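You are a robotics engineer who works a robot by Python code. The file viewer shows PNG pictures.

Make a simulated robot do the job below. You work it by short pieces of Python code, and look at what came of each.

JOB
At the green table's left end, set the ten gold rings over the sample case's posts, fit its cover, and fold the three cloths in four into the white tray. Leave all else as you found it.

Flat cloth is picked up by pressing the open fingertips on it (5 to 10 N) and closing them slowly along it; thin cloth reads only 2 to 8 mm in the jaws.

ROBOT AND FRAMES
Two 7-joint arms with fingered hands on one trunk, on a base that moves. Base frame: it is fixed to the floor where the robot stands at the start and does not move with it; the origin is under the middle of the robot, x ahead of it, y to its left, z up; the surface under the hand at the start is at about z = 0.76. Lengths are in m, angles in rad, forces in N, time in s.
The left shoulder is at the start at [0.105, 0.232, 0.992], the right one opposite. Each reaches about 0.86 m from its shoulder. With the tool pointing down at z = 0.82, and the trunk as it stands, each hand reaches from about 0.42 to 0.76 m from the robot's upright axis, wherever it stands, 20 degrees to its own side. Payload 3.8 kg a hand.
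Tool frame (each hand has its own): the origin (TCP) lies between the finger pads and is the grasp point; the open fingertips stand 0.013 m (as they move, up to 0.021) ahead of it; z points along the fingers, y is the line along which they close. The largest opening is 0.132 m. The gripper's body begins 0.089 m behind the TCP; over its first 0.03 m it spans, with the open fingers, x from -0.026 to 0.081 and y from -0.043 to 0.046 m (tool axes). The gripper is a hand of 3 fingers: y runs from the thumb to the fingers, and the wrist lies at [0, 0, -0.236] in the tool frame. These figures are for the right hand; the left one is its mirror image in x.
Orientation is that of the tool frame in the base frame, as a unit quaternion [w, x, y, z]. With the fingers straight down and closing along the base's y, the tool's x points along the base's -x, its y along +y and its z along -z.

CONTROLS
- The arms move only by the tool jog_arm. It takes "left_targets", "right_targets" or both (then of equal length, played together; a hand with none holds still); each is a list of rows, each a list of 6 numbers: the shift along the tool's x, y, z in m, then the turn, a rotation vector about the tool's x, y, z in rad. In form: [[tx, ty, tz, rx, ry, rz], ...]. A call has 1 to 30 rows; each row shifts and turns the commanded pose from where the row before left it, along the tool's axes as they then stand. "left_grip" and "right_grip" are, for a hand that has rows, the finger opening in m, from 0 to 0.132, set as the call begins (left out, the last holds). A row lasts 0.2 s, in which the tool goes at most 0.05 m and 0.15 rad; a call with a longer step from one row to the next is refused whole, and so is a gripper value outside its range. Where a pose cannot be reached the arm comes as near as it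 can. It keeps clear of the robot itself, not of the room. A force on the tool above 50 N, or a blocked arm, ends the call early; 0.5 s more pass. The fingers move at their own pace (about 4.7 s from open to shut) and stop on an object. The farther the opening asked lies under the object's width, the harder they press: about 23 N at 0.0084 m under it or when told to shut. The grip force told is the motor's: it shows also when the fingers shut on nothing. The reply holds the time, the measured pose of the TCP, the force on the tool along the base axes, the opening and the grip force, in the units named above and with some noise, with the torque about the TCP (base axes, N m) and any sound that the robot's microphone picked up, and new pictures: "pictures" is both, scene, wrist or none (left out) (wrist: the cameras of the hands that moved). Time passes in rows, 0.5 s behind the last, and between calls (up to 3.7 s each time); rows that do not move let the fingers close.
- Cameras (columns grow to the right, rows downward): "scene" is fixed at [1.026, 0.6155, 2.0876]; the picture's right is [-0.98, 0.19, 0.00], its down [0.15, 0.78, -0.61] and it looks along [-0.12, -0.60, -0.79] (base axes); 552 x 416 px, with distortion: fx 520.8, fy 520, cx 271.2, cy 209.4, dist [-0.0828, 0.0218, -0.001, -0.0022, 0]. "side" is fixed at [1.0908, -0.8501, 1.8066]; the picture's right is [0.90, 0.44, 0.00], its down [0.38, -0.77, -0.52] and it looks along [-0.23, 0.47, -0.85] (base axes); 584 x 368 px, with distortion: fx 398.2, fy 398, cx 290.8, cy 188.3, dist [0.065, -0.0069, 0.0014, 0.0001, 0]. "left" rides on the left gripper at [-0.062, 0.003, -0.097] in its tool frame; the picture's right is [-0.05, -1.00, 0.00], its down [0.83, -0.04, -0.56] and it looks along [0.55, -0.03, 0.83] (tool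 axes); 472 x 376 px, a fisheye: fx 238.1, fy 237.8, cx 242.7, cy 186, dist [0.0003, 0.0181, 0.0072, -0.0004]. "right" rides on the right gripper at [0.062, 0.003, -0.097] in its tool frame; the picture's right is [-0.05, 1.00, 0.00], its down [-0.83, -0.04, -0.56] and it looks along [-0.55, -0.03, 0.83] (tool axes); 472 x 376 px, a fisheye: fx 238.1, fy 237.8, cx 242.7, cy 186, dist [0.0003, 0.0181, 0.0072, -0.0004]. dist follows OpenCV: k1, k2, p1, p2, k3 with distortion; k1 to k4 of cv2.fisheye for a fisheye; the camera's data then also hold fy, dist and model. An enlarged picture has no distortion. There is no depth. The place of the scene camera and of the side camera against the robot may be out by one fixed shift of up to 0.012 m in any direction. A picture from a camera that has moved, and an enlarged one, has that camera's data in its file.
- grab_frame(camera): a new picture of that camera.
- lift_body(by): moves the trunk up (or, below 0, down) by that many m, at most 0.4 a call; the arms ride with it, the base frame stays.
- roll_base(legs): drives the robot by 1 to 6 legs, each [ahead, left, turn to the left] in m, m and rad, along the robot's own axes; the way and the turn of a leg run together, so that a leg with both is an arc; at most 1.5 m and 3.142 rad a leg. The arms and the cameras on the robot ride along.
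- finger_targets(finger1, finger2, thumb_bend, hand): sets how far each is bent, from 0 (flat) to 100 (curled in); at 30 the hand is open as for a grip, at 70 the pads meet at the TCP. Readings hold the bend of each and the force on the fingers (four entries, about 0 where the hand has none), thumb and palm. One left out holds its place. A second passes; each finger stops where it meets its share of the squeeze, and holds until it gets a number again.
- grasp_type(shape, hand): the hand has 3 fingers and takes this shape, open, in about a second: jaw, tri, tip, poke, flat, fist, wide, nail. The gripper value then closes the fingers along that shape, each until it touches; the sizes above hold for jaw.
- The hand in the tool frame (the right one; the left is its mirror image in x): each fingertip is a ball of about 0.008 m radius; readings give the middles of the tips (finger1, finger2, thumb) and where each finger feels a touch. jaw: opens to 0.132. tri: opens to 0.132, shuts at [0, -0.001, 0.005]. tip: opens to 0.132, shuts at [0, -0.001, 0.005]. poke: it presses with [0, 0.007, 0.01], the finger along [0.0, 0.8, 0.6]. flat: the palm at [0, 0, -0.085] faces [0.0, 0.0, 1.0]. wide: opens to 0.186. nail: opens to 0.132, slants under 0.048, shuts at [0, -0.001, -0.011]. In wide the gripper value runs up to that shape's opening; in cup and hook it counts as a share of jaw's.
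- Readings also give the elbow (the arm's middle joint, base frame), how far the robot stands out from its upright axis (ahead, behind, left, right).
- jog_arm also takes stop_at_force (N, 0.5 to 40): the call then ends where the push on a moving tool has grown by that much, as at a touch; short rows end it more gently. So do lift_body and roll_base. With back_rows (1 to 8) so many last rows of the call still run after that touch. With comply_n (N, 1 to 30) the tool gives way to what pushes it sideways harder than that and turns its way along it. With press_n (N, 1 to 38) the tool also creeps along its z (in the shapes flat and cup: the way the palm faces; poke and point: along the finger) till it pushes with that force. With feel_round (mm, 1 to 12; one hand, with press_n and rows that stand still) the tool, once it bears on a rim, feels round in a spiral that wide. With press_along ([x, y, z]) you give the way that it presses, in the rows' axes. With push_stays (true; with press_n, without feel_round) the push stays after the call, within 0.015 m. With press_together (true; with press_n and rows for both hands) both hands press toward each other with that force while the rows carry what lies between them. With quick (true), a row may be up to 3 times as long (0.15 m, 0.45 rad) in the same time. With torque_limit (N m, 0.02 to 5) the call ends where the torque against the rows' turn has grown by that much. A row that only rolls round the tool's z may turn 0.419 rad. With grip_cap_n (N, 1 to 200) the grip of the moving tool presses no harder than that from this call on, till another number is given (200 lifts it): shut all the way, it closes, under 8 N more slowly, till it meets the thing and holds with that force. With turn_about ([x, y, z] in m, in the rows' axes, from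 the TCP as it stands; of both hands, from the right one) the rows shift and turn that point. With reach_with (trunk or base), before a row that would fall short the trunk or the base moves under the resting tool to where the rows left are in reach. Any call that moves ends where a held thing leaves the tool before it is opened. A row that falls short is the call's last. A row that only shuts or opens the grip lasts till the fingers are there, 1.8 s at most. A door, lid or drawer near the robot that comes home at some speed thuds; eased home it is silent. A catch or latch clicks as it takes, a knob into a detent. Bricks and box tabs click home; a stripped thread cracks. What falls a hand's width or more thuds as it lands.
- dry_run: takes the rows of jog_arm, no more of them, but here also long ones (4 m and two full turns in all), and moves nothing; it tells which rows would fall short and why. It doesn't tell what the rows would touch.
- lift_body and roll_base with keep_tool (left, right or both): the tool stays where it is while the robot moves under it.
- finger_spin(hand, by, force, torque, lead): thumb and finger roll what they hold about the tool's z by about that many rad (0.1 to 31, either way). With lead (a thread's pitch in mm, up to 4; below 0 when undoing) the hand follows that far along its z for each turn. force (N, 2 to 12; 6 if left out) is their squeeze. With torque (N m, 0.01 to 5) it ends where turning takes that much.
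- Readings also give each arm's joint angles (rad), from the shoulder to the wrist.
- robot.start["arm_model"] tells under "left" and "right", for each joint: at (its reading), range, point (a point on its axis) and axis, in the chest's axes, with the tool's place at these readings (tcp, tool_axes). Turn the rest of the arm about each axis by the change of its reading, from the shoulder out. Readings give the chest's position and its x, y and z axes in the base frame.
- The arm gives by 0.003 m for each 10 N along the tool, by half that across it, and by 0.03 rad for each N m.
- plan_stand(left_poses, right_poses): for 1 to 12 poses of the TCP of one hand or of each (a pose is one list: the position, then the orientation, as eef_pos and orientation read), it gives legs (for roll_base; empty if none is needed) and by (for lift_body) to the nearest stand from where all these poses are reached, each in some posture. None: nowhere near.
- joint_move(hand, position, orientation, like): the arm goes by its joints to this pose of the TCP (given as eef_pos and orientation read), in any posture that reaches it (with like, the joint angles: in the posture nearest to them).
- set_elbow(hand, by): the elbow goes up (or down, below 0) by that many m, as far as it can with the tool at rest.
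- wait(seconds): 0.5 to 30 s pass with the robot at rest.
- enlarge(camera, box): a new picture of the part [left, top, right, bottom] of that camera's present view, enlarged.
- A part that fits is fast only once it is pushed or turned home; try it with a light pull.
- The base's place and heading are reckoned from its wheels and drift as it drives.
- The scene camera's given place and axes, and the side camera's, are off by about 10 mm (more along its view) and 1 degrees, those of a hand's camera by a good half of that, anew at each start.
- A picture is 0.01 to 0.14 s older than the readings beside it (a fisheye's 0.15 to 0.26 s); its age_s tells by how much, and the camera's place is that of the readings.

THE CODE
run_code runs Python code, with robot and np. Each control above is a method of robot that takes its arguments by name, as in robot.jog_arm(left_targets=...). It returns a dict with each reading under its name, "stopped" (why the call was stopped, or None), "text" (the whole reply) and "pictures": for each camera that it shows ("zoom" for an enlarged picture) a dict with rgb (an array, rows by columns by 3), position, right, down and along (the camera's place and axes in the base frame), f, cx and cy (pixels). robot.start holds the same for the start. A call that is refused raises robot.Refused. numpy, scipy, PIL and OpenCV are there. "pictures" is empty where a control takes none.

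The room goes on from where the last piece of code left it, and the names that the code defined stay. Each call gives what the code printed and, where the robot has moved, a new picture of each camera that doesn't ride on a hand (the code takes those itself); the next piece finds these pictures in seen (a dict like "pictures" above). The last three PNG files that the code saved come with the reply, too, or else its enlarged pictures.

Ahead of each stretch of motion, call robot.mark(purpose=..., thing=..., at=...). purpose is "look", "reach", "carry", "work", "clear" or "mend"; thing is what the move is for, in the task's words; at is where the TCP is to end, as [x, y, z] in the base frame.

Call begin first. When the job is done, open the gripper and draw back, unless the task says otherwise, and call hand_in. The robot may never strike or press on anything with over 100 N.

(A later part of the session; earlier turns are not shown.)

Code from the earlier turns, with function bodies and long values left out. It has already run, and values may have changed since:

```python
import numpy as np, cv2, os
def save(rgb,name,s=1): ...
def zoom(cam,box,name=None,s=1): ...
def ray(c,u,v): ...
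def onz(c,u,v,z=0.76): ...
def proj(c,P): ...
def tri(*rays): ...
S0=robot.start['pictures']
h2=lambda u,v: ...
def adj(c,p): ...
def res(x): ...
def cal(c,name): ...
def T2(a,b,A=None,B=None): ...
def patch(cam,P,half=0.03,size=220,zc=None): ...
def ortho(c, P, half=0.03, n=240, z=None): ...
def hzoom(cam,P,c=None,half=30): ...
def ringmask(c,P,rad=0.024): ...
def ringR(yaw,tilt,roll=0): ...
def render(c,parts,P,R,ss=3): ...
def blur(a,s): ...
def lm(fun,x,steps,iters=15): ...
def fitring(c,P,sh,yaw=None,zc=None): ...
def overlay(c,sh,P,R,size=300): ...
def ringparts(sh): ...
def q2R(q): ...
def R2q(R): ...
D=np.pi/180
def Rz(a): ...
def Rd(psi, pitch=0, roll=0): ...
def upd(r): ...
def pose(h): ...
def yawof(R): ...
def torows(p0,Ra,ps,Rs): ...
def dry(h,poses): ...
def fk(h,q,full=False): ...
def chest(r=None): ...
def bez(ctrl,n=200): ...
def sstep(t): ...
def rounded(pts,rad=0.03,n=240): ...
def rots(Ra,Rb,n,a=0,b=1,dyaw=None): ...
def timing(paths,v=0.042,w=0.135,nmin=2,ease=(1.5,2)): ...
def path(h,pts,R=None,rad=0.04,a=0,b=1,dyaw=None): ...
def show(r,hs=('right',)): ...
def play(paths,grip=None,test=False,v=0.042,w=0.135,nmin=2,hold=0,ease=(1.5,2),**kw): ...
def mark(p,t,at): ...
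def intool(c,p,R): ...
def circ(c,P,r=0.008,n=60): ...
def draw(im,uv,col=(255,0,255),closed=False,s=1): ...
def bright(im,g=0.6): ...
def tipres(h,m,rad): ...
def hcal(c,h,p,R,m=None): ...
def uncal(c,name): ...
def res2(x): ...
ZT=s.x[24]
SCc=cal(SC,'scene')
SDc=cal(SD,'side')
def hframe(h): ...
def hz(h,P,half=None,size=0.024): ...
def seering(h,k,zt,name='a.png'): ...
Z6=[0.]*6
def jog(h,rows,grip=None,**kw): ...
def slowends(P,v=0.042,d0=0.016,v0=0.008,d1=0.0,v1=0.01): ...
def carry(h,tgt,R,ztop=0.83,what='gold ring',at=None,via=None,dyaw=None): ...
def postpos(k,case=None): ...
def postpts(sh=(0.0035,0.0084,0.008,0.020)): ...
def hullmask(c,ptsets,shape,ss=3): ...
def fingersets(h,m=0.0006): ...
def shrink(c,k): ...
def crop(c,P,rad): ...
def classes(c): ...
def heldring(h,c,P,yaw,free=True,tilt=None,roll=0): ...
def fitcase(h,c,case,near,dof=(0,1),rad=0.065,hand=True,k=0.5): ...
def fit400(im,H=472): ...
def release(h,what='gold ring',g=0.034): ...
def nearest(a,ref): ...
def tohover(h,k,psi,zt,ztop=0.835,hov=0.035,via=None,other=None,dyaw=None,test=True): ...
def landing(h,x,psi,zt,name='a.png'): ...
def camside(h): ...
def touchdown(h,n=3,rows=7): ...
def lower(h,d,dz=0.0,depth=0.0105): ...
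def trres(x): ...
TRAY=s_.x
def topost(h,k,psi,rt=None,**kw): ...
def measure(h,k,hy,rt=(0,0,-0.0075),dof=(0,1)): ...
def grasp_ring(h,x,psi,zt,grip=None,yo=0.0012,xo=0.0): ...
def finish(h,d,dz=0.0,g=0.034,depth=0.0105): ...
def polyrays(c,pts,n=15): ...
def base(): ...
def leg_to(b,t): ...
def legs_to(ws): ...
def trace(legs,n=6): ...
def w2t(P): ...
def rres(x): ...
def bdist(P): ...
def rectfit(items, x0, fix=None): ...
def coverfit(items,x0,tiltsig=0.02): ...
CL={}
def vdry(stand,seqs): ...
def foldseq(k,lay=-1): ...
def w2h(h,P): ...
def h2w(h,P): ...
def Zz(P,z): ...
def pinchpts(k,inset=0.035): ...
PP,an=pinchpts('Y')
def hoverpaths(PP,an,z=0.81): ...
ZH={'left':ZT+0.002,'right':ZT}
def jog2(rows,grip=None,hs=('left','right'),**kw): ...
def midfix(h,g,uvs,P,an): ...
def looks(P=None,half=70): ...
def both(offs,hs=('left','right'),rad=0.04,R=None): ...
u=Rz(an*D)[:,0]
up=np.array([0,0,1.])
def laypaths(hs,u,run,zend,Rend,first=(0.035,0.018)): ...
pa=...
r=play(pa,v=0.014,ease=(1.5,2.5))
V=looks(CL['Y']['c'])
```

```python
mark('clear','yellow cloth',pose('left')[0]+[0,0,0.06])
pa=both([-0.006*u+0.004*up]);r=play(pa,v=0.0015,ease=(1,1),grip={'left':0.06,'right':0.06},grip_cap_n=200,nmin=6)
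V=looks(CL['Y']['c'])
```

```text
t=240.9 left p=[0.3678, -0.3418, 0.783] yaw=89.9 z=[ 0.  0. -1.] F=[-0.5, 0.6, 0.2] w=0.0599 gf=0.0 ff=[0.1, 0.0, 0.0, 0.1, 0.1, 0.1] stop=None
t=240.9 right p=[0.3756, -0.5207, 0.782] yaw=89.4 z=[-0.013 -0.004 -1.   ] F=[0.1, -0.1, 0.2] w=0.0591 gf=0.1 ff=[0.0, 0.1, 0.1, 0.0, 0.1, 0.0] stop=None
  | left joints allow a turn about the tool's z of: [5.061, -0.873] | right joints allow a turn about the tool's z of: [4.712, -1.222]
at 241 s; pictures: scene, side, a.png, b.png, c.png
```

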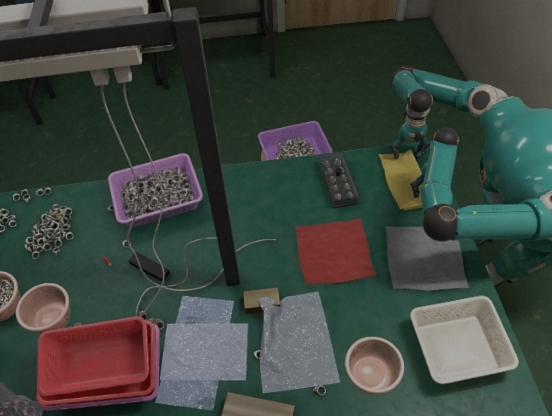

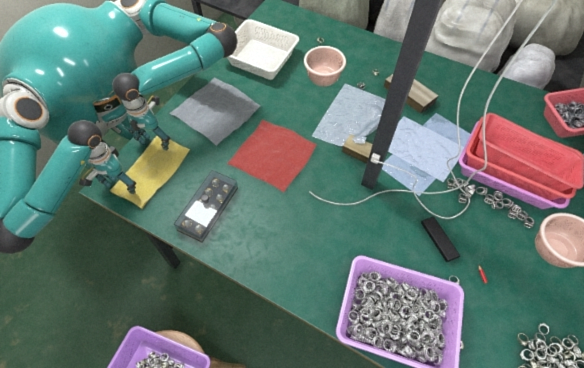

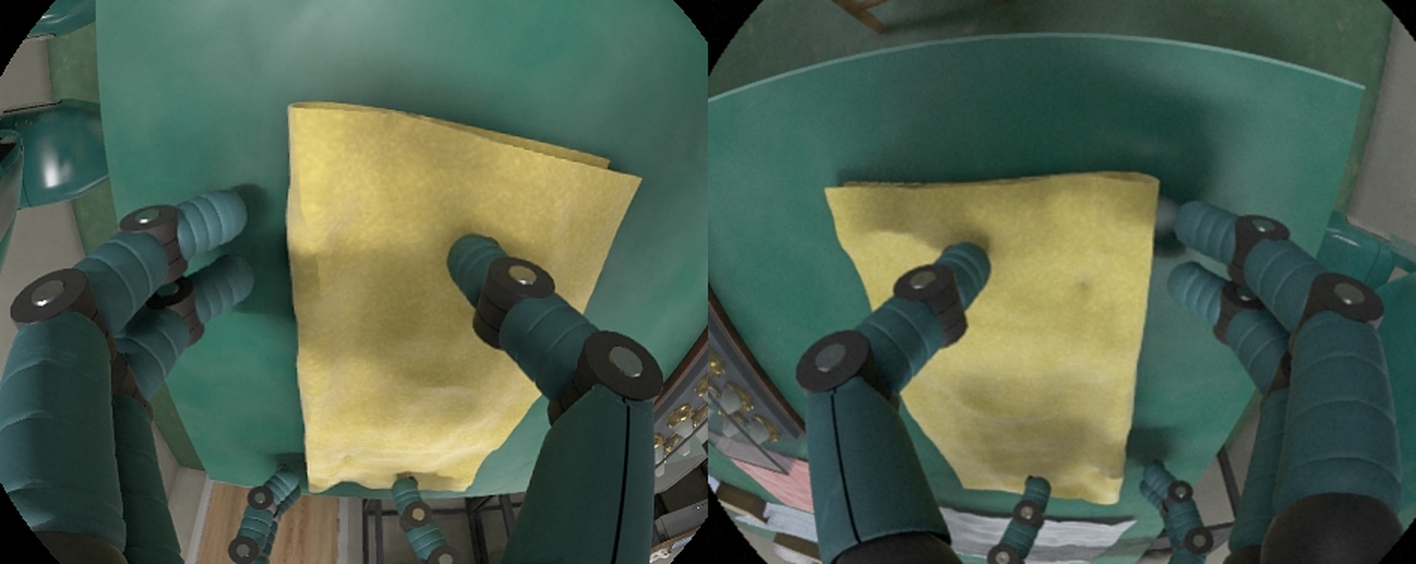

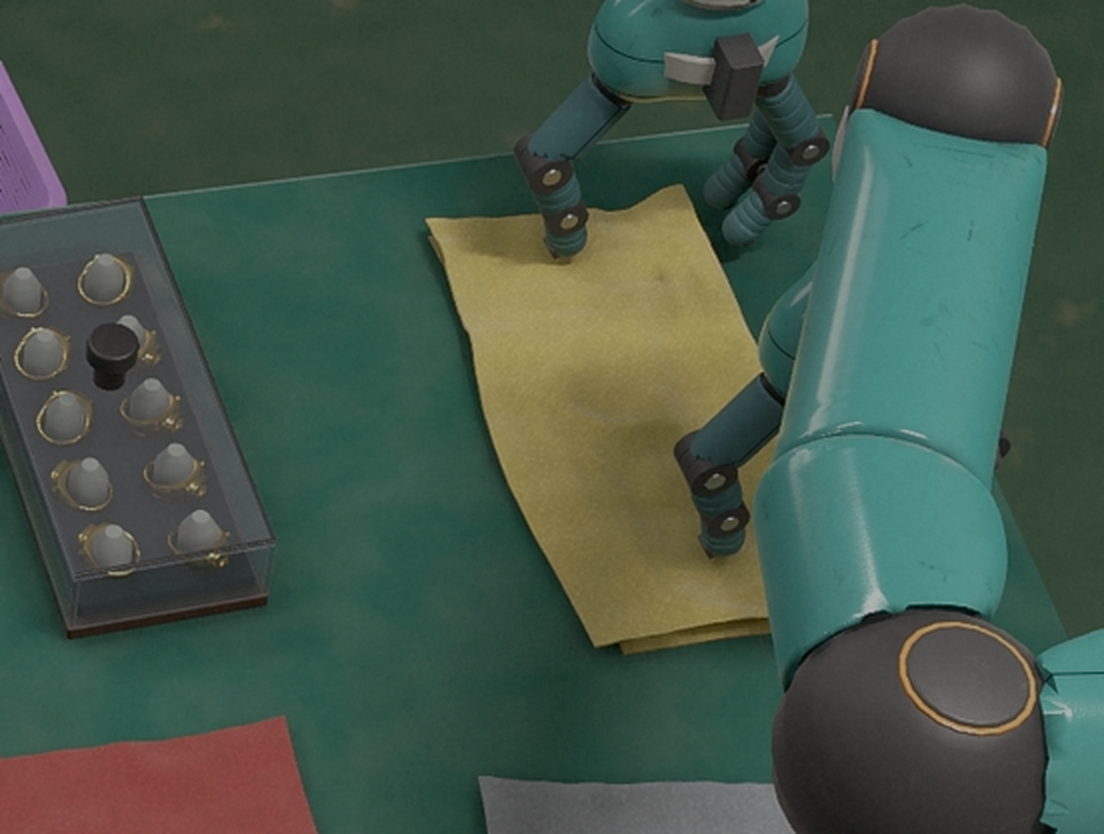

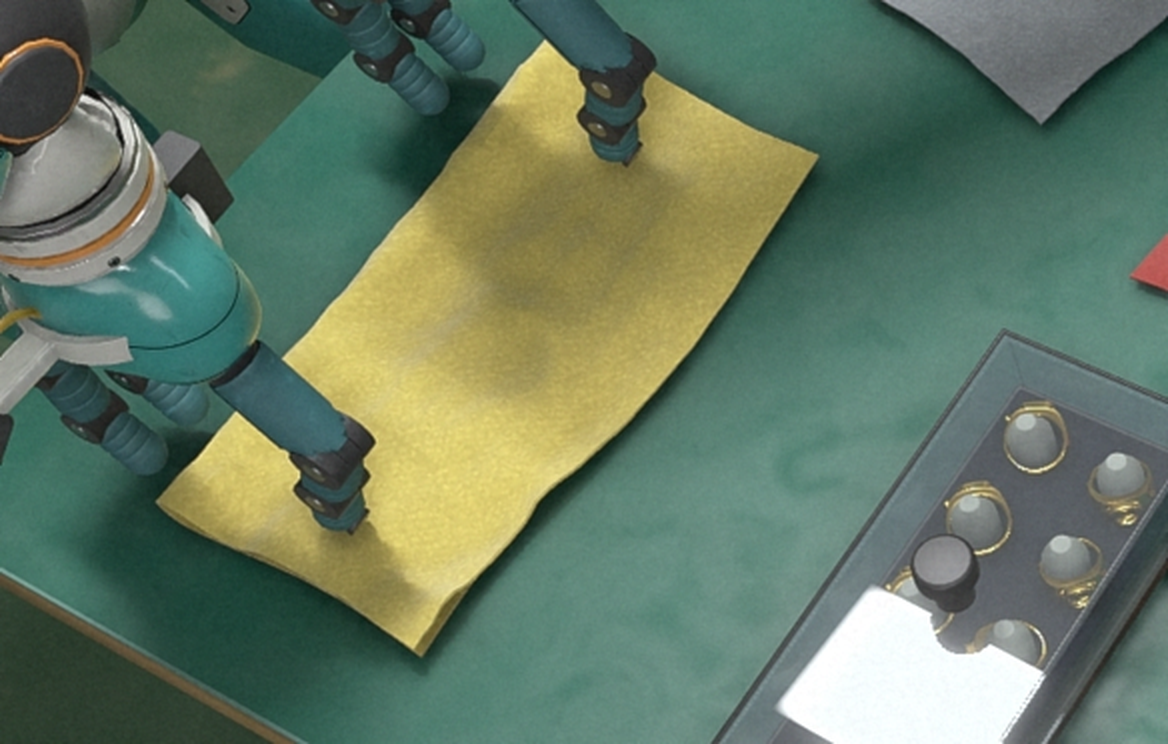

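```python
def stripfrom(c,pts,z=ZT+0.007):
    # pts: fold-, fold+, free+, free-
    C=np.array([onz(c,*h2(*uv),z) for uv in pts]);v=(C[1]+C[2]-C[0]-C[3])/2;u=(C[2]+C[3]-C[0]-C[1])/2
    print(C.round(3),'len',np.linalg.norm(v),'wid',np.linalg.norm(u));return C.mean(0),np.arctan2(-v[0],v[1])/D
sc_,sa=stripfrom(V[1],[(157,502),(545,40),(819,156),(420,657)]);print(sc_,sa)
M=w2h('left',sc_)+[-0.003,0,0];an2=sa-0.75
pl,pr=pose('left')[0],pose('right')[0]
pa={'left':path('left',[Zz(pl,0.83),Zz(M,0.83),Zz(M,0.805)],Rd(an2),rad=0.03,a=0.2),'right':path('right',[Zz(pr+[0.02,-0.02,0],0.84),[0.45,-0.63,0.87]],Rd(80),rad=0.04)}
if play(pa,test=True):
    mark('reach','yellow cloth',Zz(M,0.775));r=play(pa)
    V=looks(sc_)
```

```text
[[ 0.336 -0.542  0.763]
 [ 0.339 -0.308  0.763]
 [ 0.466 -0.31   0.763]
 [ 0.459 -0.553  0.763]] len 0.23871739645290463 wid 0.12541898779707877
[ 0.4    -0.4283  0.7626] -1.106844739709353
15 rows: every row is in reach
t=244.4 left p=[0.4038, -0.4254, 0.8051] yaw=-2.1 z=[ 0.004 -0.002 -1.   ] F=[-0.3, 0.6, 0.3] w=0.0599 gf=0.0 ff=[0.0, 0.0, 0.0, 0.0, 0.0, 0.0] stop=None
t=244.4 right p=[0.4492, -0.6306, 0.8704] yaw=79.8 z=[-0.002  0.006 -1.   ] F=[-0.1, -0.1, 0.1] w=0.0591 gf=0.0 ff=[0.1, 0.1, 0.0, 0.1, 0.1, 0.0] stop=None
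  | left joints allow a turn about the tool's z of: [3.316, -2.618] | right joints allow a turn about the tool's z of: [5.061, -0.873]
at 244 s; pictures: scene, side, a.png, b.png, c.png
```

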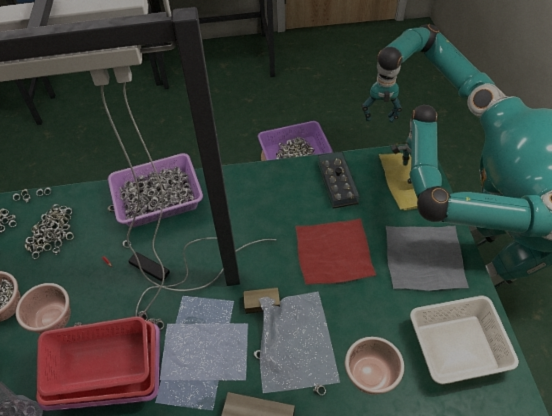

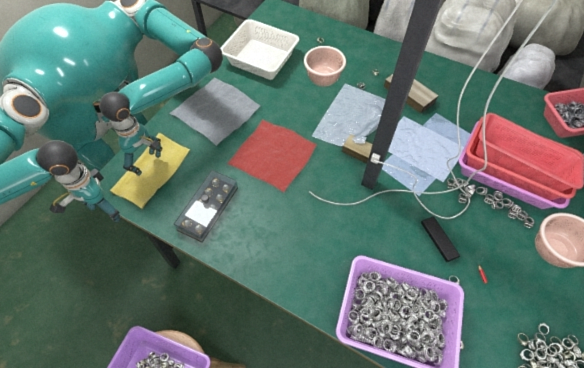

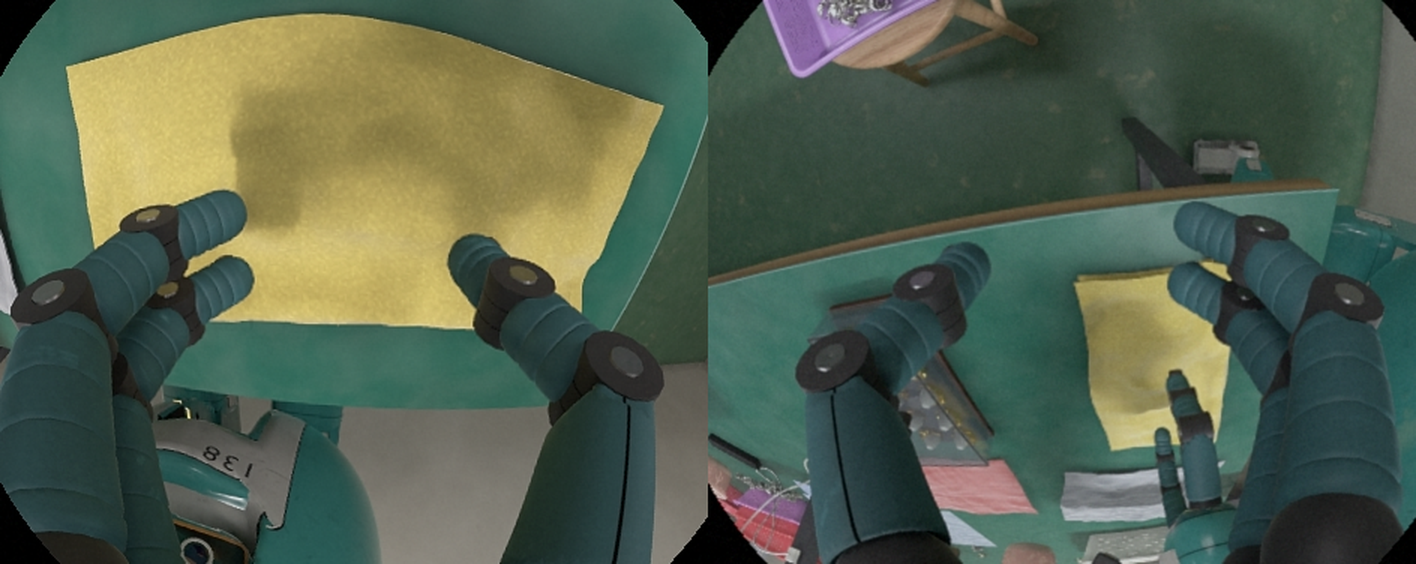

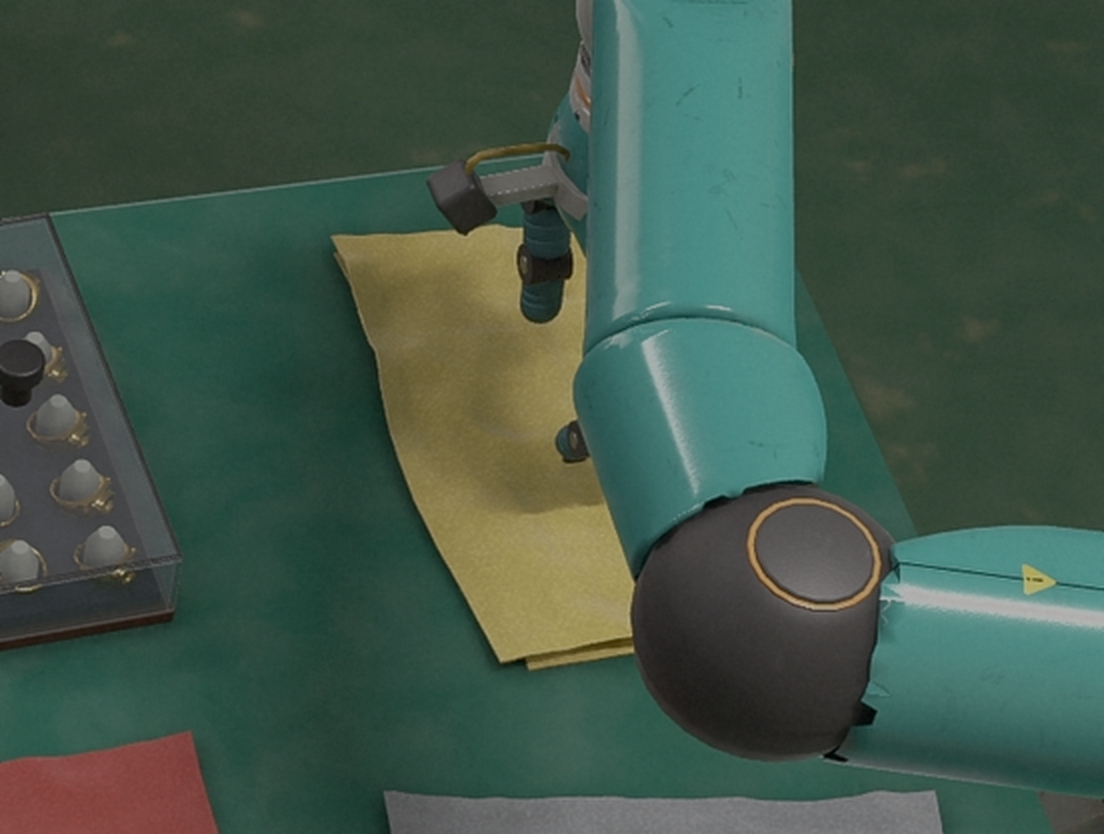

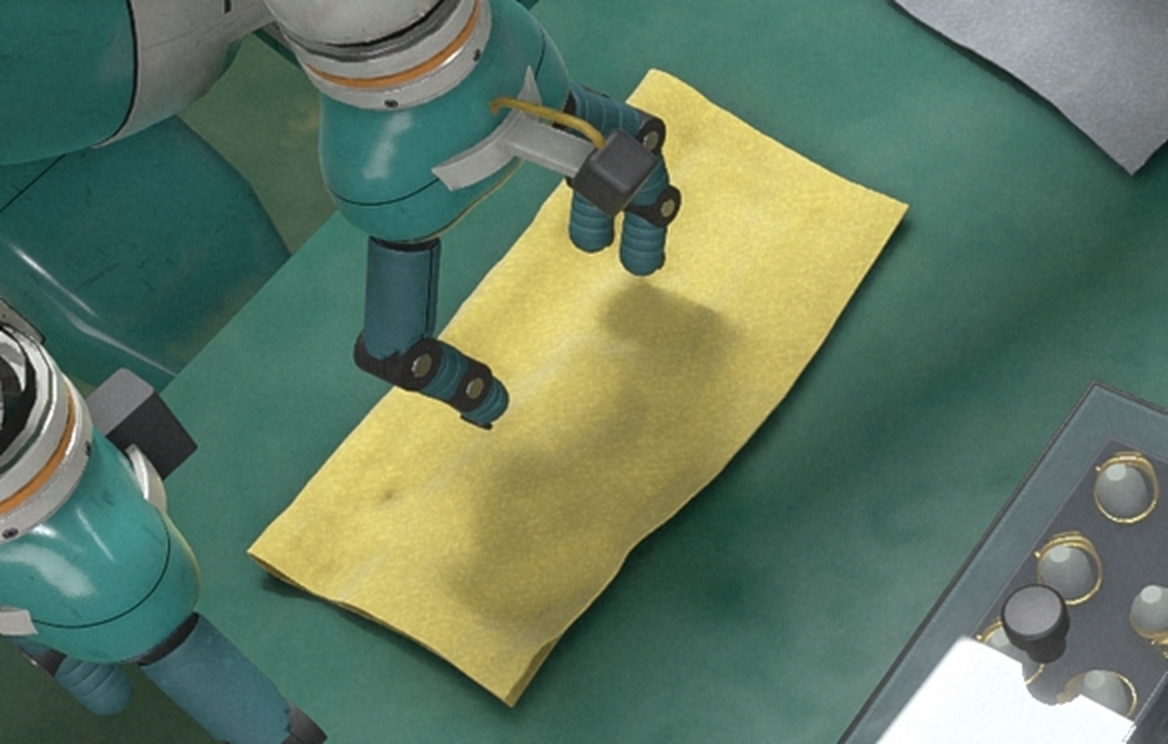

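```python
h15=lambda u_,v_:((u_+.5)/1.5-.5,(v_+.5)/1.5-.5)
A,B,Cf=[onz(V[2],*h15(*uv),ZH['left']+0.007) for uv in[(66,67),(664,105),(350,323)]];v2=Rz(an2*D)[:,1];u2=Rz(an2*D)[:,0]
print('mid along',((A+B)/2-M)@v2,'free edge',((A+B)/2-M)@u2,'fold edge',(Cf-M)@u2)
M2=M+v2*(((A+B)/2-M)@v2)*0.6
mark('reach','yellow cloth',Zz(M2,0.774))
r=play({'left':path('left',[Zz(M2,0.795),Zz(M2,ZH['left']+0.013+0.009)],Rd(an2),rad=0.01)},v=0.015)
r=jog('left',[Z6]*7,press_n=7)
r=jog('left',[Z6]*13,grip=0.0,press_n=7,grip_cap_n=7.5);print(r['left_fingertips'])
V=looks(sc_,50);save(bright(hz('left',pose('left')[0]+[0.03,0,0],100)['rgb'],0.9),'b.png',2)
```

```text
mid along -0.003965662655564184 free edge 0.06364740863731086 fold edge -0.058682761552146856
t=245.5 left p=[0.4045, -0.428, 0.7793] yaw=-2.1 z=[-0.006 -0.002 -1.   ] F=[-0.4, 0.2, 0.3] w=0.0599 gf=0.0 ff=[0.0, 0.0, 0.0, 0.1, 0.0, 0.0] stop=None
  | left joints allow a turn about the tool's z of: [3.316, -2.618]
t=247.2 left p=[0.4045, -0.4283, 0.7736] yaw=-2.1 z=[-0.006  0.006 -1.   ] F=[-0.2, 0.9, 7.8] w=0.0598 gf=0.0 ff=[0.1, 0.0, 0.0, 0.1, 0.0, 0.0] stop=None
  | left joints allow a turn about the tool's z of: [3.316, -2.618]
t=253.2 left p=[0.4041, -0.4288, 0.774] yaw=-2.1 z=[-0.006 -0.006 -1.   ] F=[-0.3, 0.5, 9.4] w=0.0 gf=7.4 ff=[0.0, 0.0, 0.1, 0.0, 0.0, 0.0] stop=None
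  | left joints allow a turn about the tool's z of: [3.316, -2.618]
[[-0.0116, 0.0094, 0.0051], [0.0127, 0.01, 0.0044], [0.0003, -0.0043, 0.0046]]
at 253 s; pictures: scene, side, a.png, c.png, b.png
```

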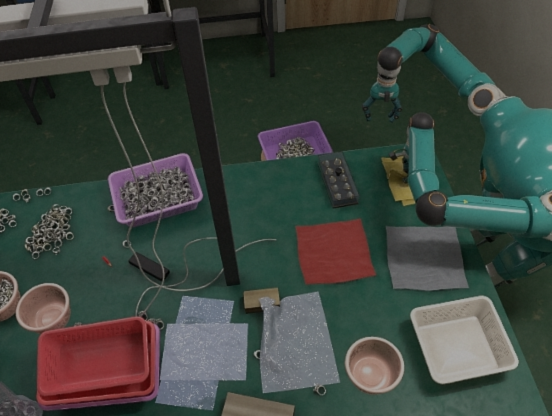

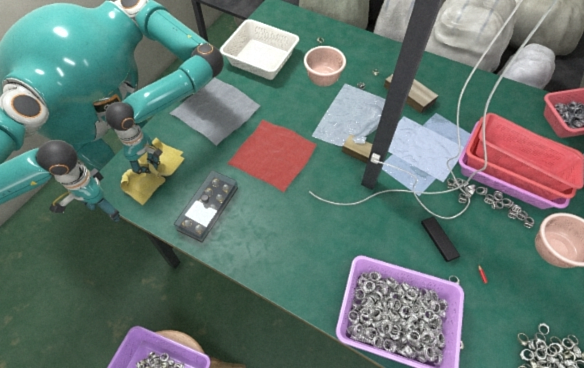

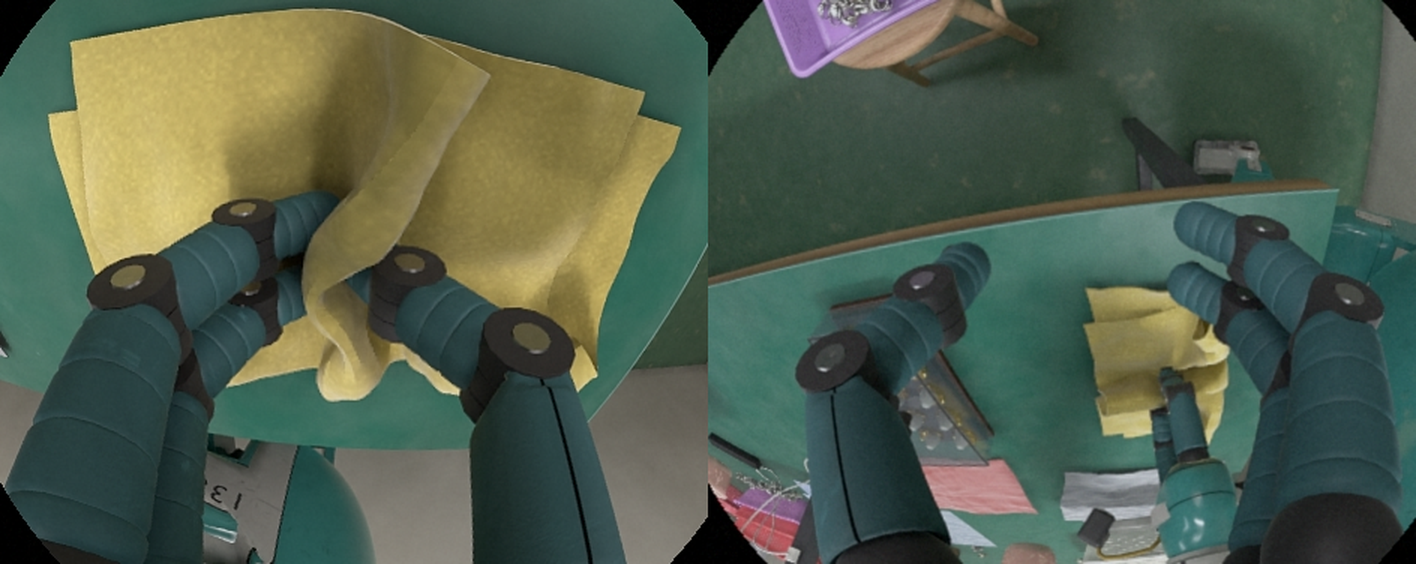

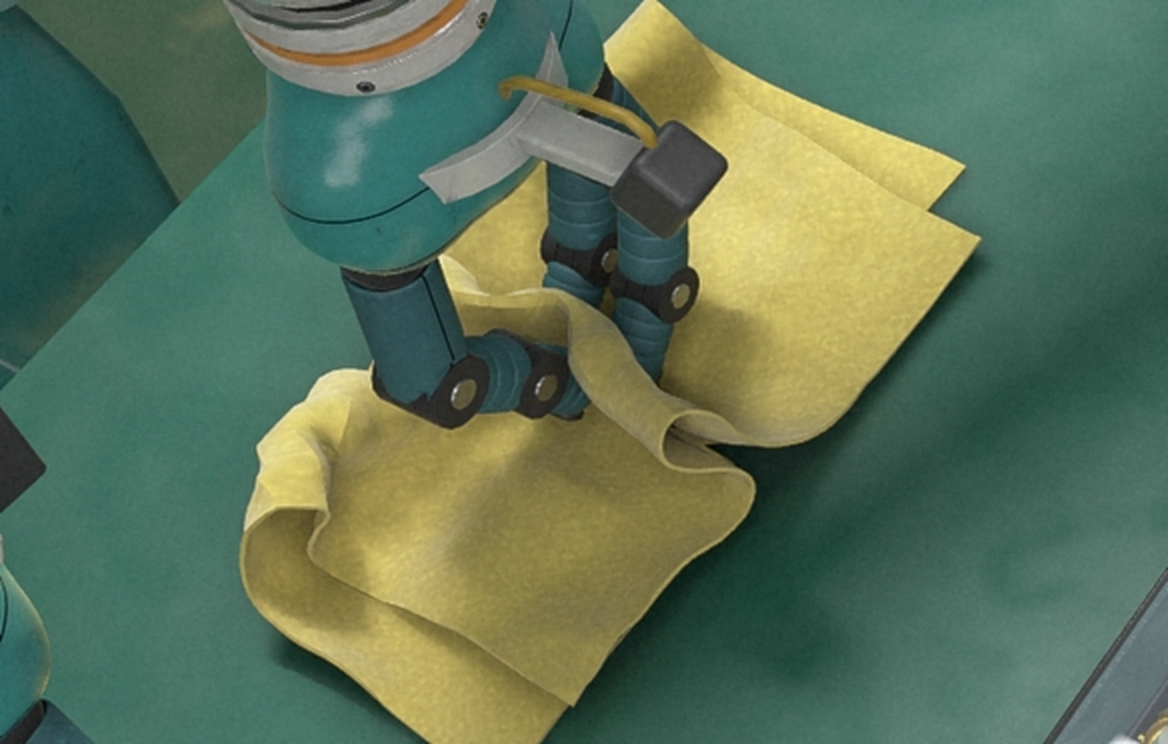

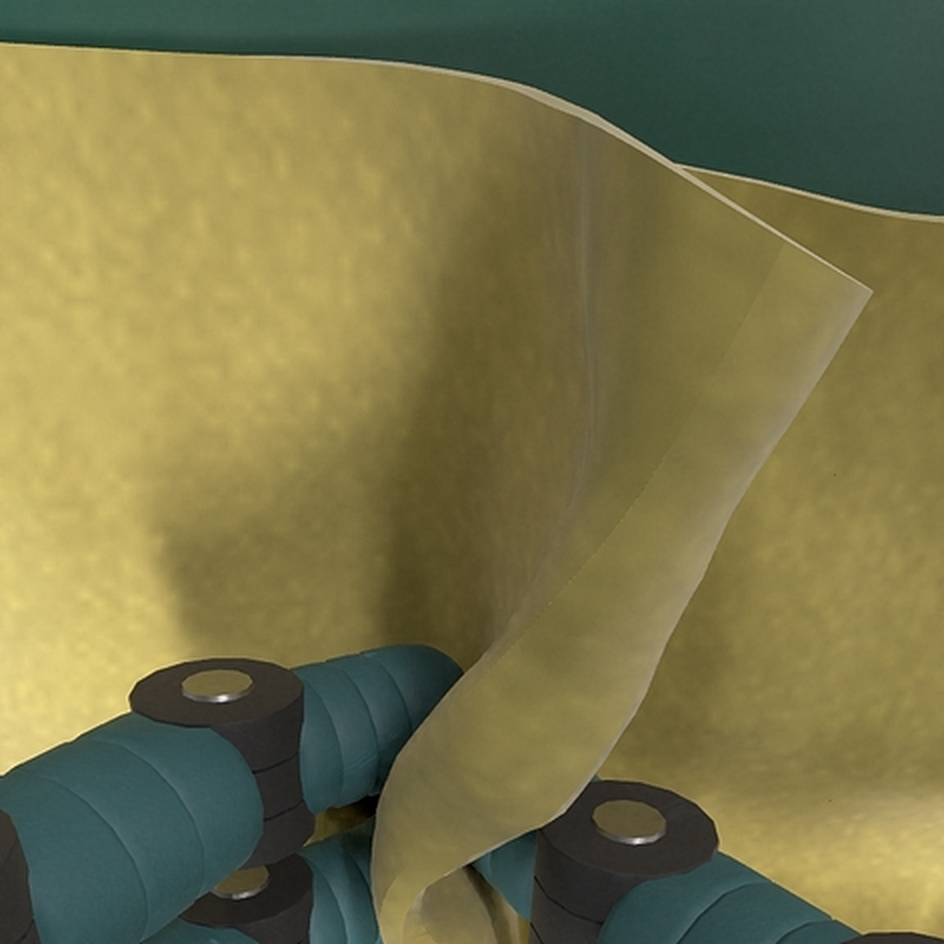

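```python
g=V[2]
for nm,uv,z in[('bot+',(48,114),0.003),('bot-',(681,128),0.003),('top+',(71,42),0.007),('top-',(644,92),0.007)]:
    P=onz(g,*h15(*uv),ZH['left']+z);print(nm,((P-M2)@v2).round(4),((P-M2)@u2).round(4))
print('before',[(((P-M2)@v2).round(4),((P-M2)@u2).round(4)) for P in(A,B)])
P=h2w('left',M2);uv=proj(SDc,Zz(P+[0.055,0,0],0.77))[0];z=zoom('side',[uv[0]-24,uv[1]-16,uv[0]+24,uv[1]+16],'a.png',2)
z=hz('right',Zz(M2,0.77),60);save(z['rgb'],'b.png',2)
z=patch('scene',Zz(P+[0.03,0,0],0.77));save(bright(z['rgb'],0.8),'c.png',2)
```

```text
bot+ 0.1061 0.0487
bot- -0.1141 0.0547
top+ 0.0865 0.0696
top- -0.0882 0.0617
before [(np.float64(0.1235), np.float64(0.0654)), (np.float64(-0.1266), np.float64(0.0619))]
at 253 s; pictures: a.png, b.png, c.png
```

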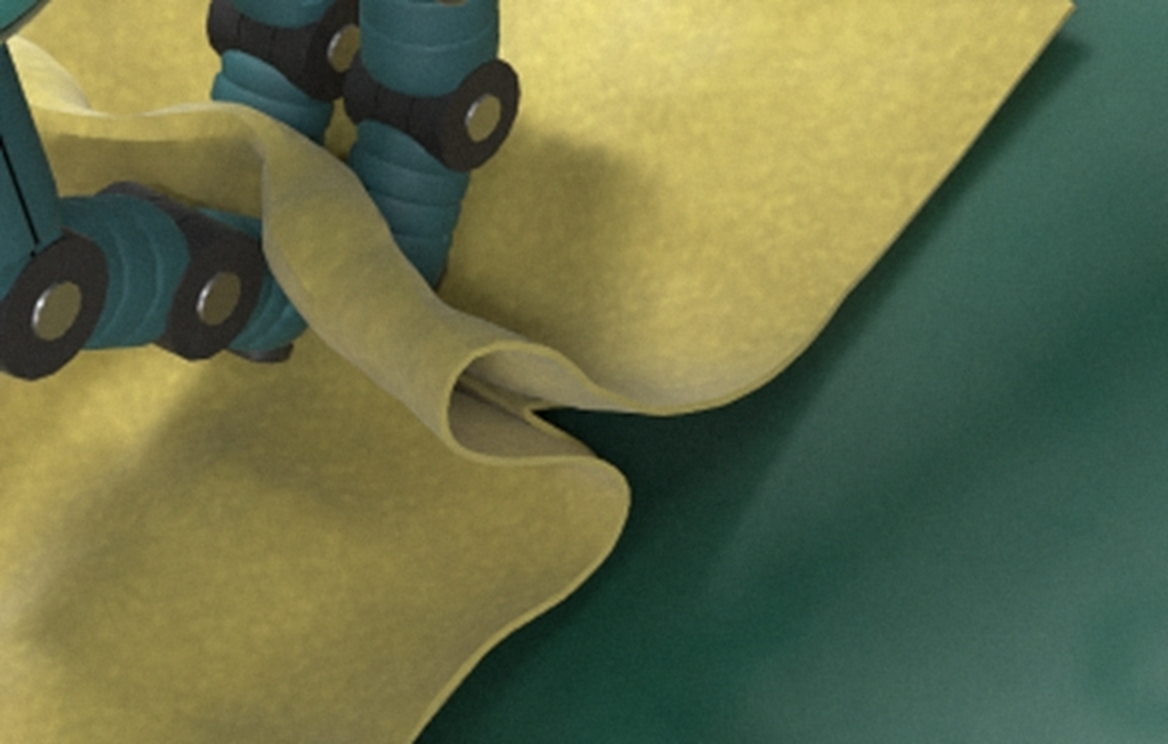

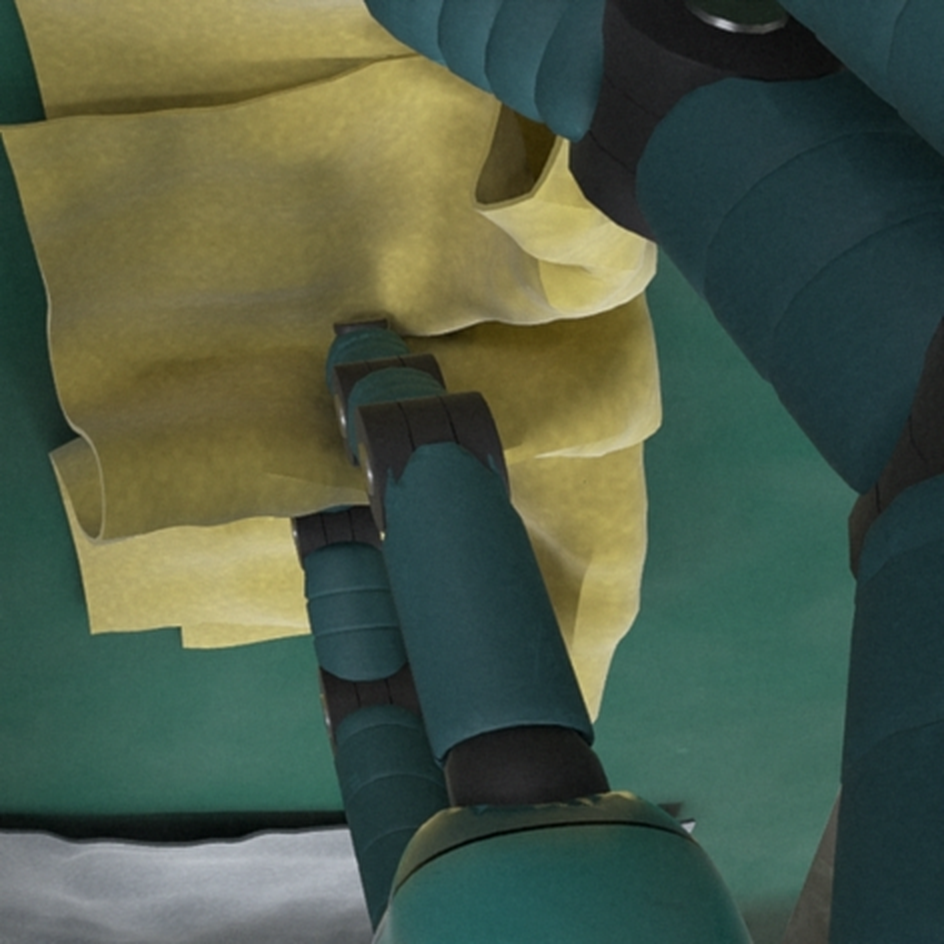

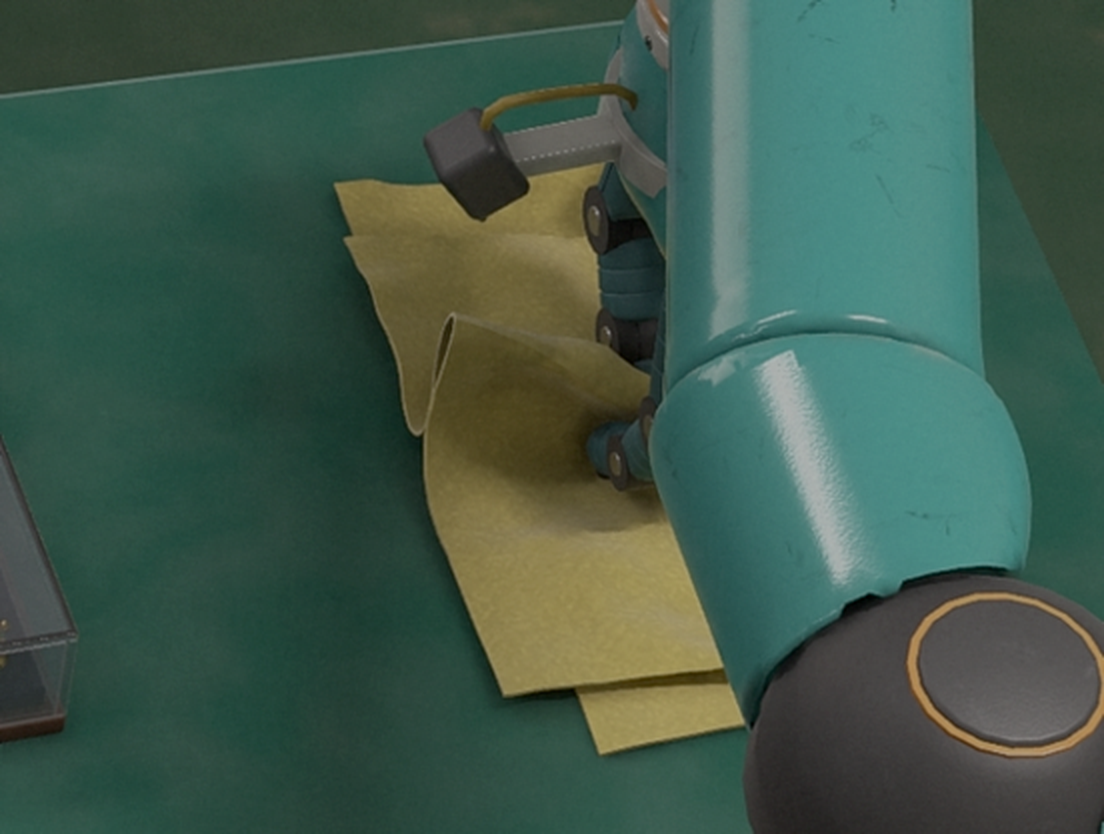

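```python
pa=both([0.05*up],hs=('left',));mark('work','yellow cloth',pa['left'][0][-1]+0.06*up)
r=play(pa,v=0.009,ease=(1.5,1.5),grip={'left':0.0},grip_cap_n=12);print(r['left_fingertips'])
V=looks(sc_+[0,0,0.03],45);z=hz('right',Zz(M2,0.79),70);save(z['rgb'],'a.png',2)
```

```text
t=255.1 left p=[0.4041, -0.4285, 0.8201] yaw=-2.1 z=[-0.006 -0.002 -1.   ] F=[-0.3, 0.5, 0.1] w=0.0 gf=12.2 ff=[0.0, 0.0, 0.0, 0.0, 0.0, 0.1] stop=None
  | left joints allow a turn about the tool's z of: [3.316, -2.618]
[[-0.0116, 0.0094, 0.0051], [0.0127, 0.01, 0.0044], [0.0002, -0.0035, 0.0039]]
at 255 s; pictures: scene, side, b.png, c.png, a.png
```

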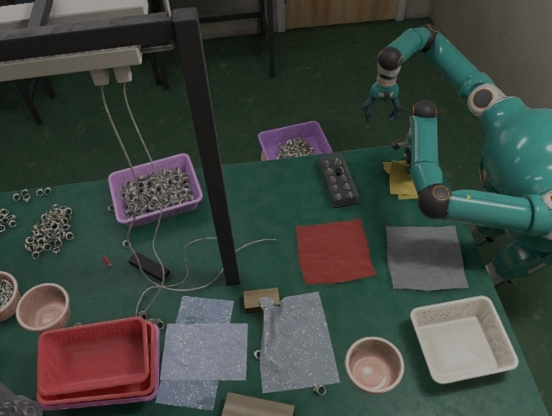

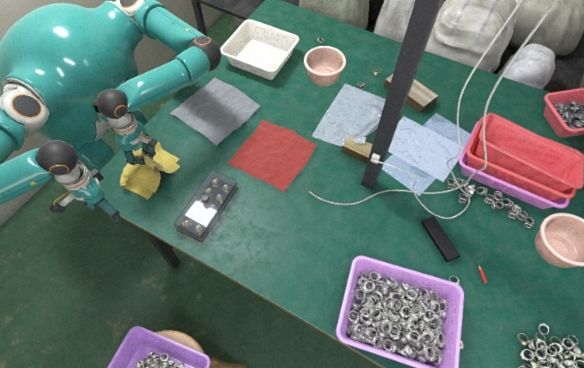

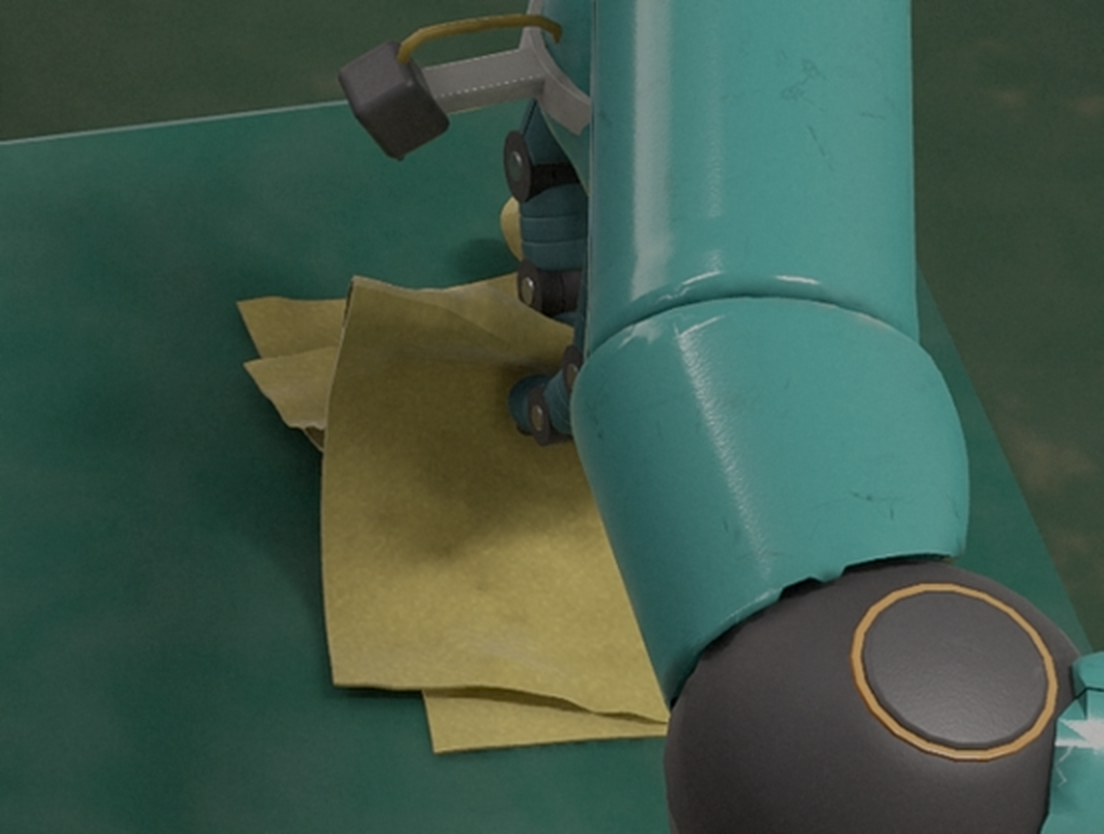

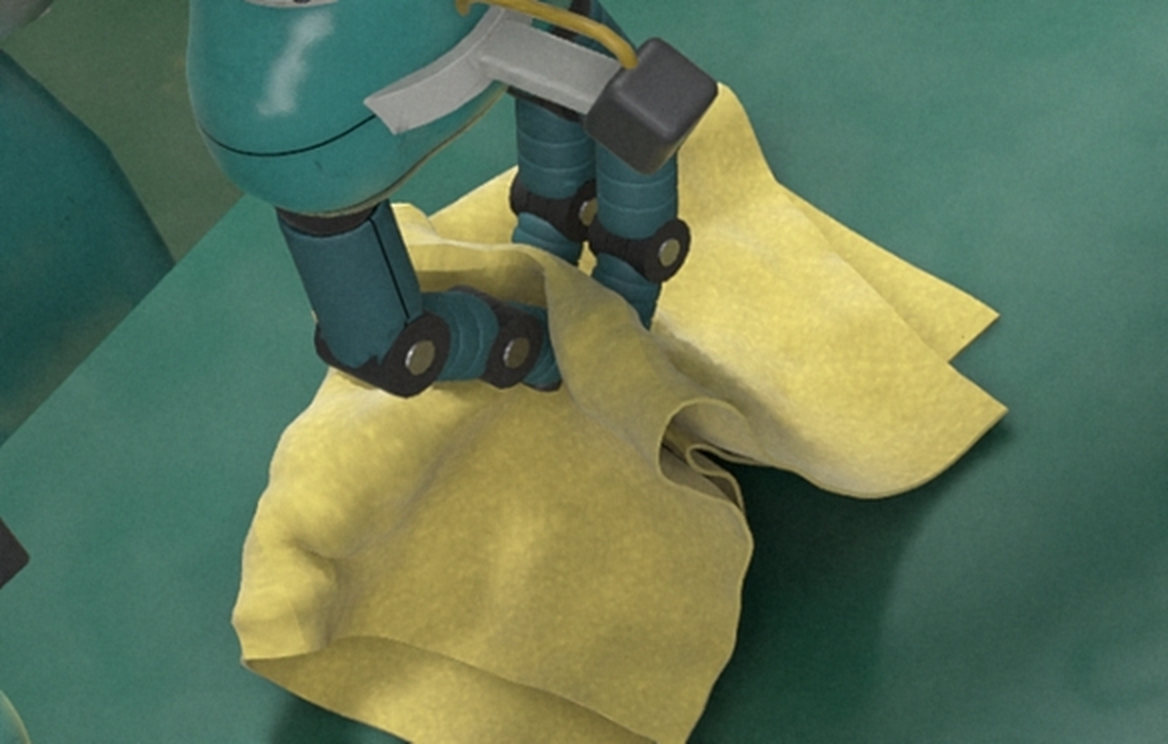

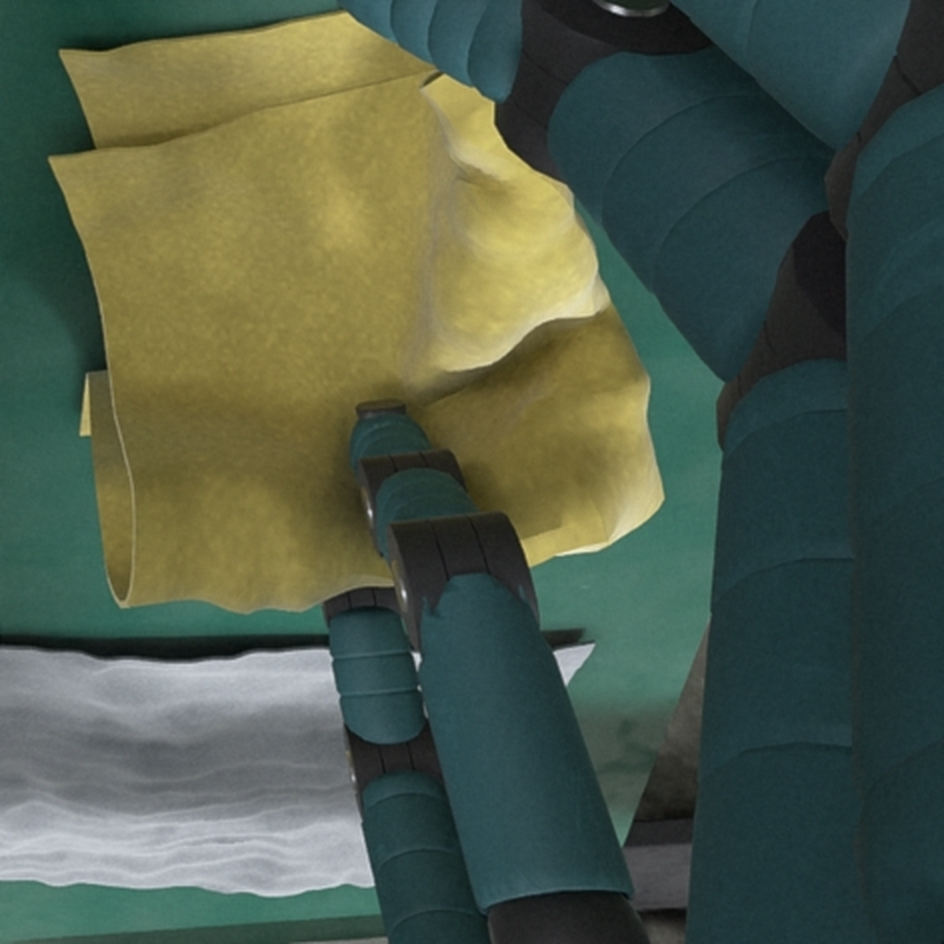

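```python
p,R=pose('left');gT=intool(hframe('left'),p,R)
for nm,uv,xx in[('f pip',(131,273),-0.023),('f dip',(245,210),-0.022),('t pip',(530,339),-0.011),('t dip',(408,263),-0.0105)]:
    o,d_=ray(gT,*h15(*uv));print(nm,o+d_*(xx-o[0])/d_[0])
TC=w2h('left',[TRAY[0],TRAY[1],0.758]);TA=TRAY[2]/D-0.75;print(TC,TA)
for psi_ in(TA+90,TA):
    d_=Rz(psi_*D)[:,1]
    print(psi_,dry('left',[(Zz(p,0.96),R),(Zz(TC-0.06*d_,0.96),Rd(psi_)),(Zz(TC-0.06*d_,0.89),Rd(psi_)),(Zz(TC+0.045*d_,0.785),Rd(psi_))]))
    print(psi_,dry('left',[(Zz(p,0.96),R),(Zz(TC+0.06*d_,0.96),Rd(psi_)),(Zz(TC+0.06*d_,0.89),Rd(psi_)),(Zz(TC-0.045*d_,0.785),Rd(psi_))]))
```

```text
f pip [-0.023   0.0379 -0.0433]
f dip [-0.022   0.0248 -0.0145]
t pip [-0.011  -0.0345 -0.0424]
t dip [-0.0105 -0.0134 -0.016 ]
[0.4899 0.1688 0.758 ] -2.5583507306211524
87.44164926937884 every row is in reach
left fingertips at the last pose, as now bent (base frame): [[0.435, 0.183, 0.782], [0.433, 0.159, 0.781], [0.448, 0.171, 0.783]]
87.44164926937884 every row is in reach
left fingertips at the last pose, as now bent (base frame): [[0.525, 0.179, 0.782], [0.523, 0.155, 0.782], [0.538, 0.167, 0.783]]
-2.5583507306211524 every row is in reach
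left fingertips at the last pose, as now bent (base frame): [[0.503, 0.222, 0.782], [0.479, 0.224, 0.782], [0.491, 0.21, 0.783]]
-2.5583507306211524 every row is in reach
left fingertips at the last pose, as now bent (base frame): [[0.499, 0.133, 0.782], [0.475, 0.135, 0.781], [0.487, 0.12, 0.782]]
at 255 s; pictures: scene, side
```

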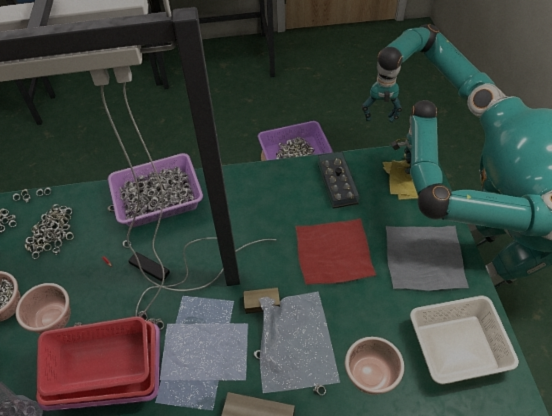

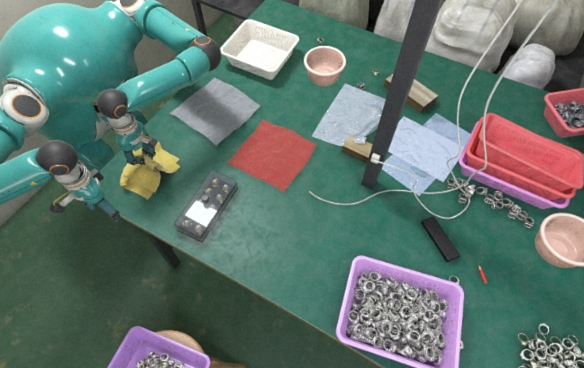

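```python
ut=Rz(TA*D)[:,0];p,R=pose('left');t=Zz(TC+0.05*ut,0.955)
pa=path('left',[Zz(p,0.93),Zz(TC+0.05*ut+[0,-0.25,0],0.965),t],Rd(TA+90),rad=[0.05,0.1],a=0.15,b=0.95)
if play({'left':pa},test=True):
    mark('carry','yellow cloth',Zz(TC-0.04*ut,0.787));r=play({'left':pa},v=slowends(pa[0],v=0.036,d0=0.05,v0=0.014),ease=(1.5,3),hold=2)
    V=looks(Zz([TRAY[0]+0.05,TRAY[1],0],0.87),60)
```

```text
19 rows: every row is in reach
t=260.5 left p=[0.5378, 0.1666, 0.9568] yaw=87.6 z=[ 0.003 -0.    -1.   ] F=[-0.2, 0.5, 0.0] w=0.0 gf=12.3 ff=[0.1, 0.0, 0.0, 0.1, 0.0, 0.1] stop=None
  | left joints allow a turn about the tool's z of: [3.316, -2.618]
at 261 s; pictures: scene, side, a.png, b.png, c.png
```

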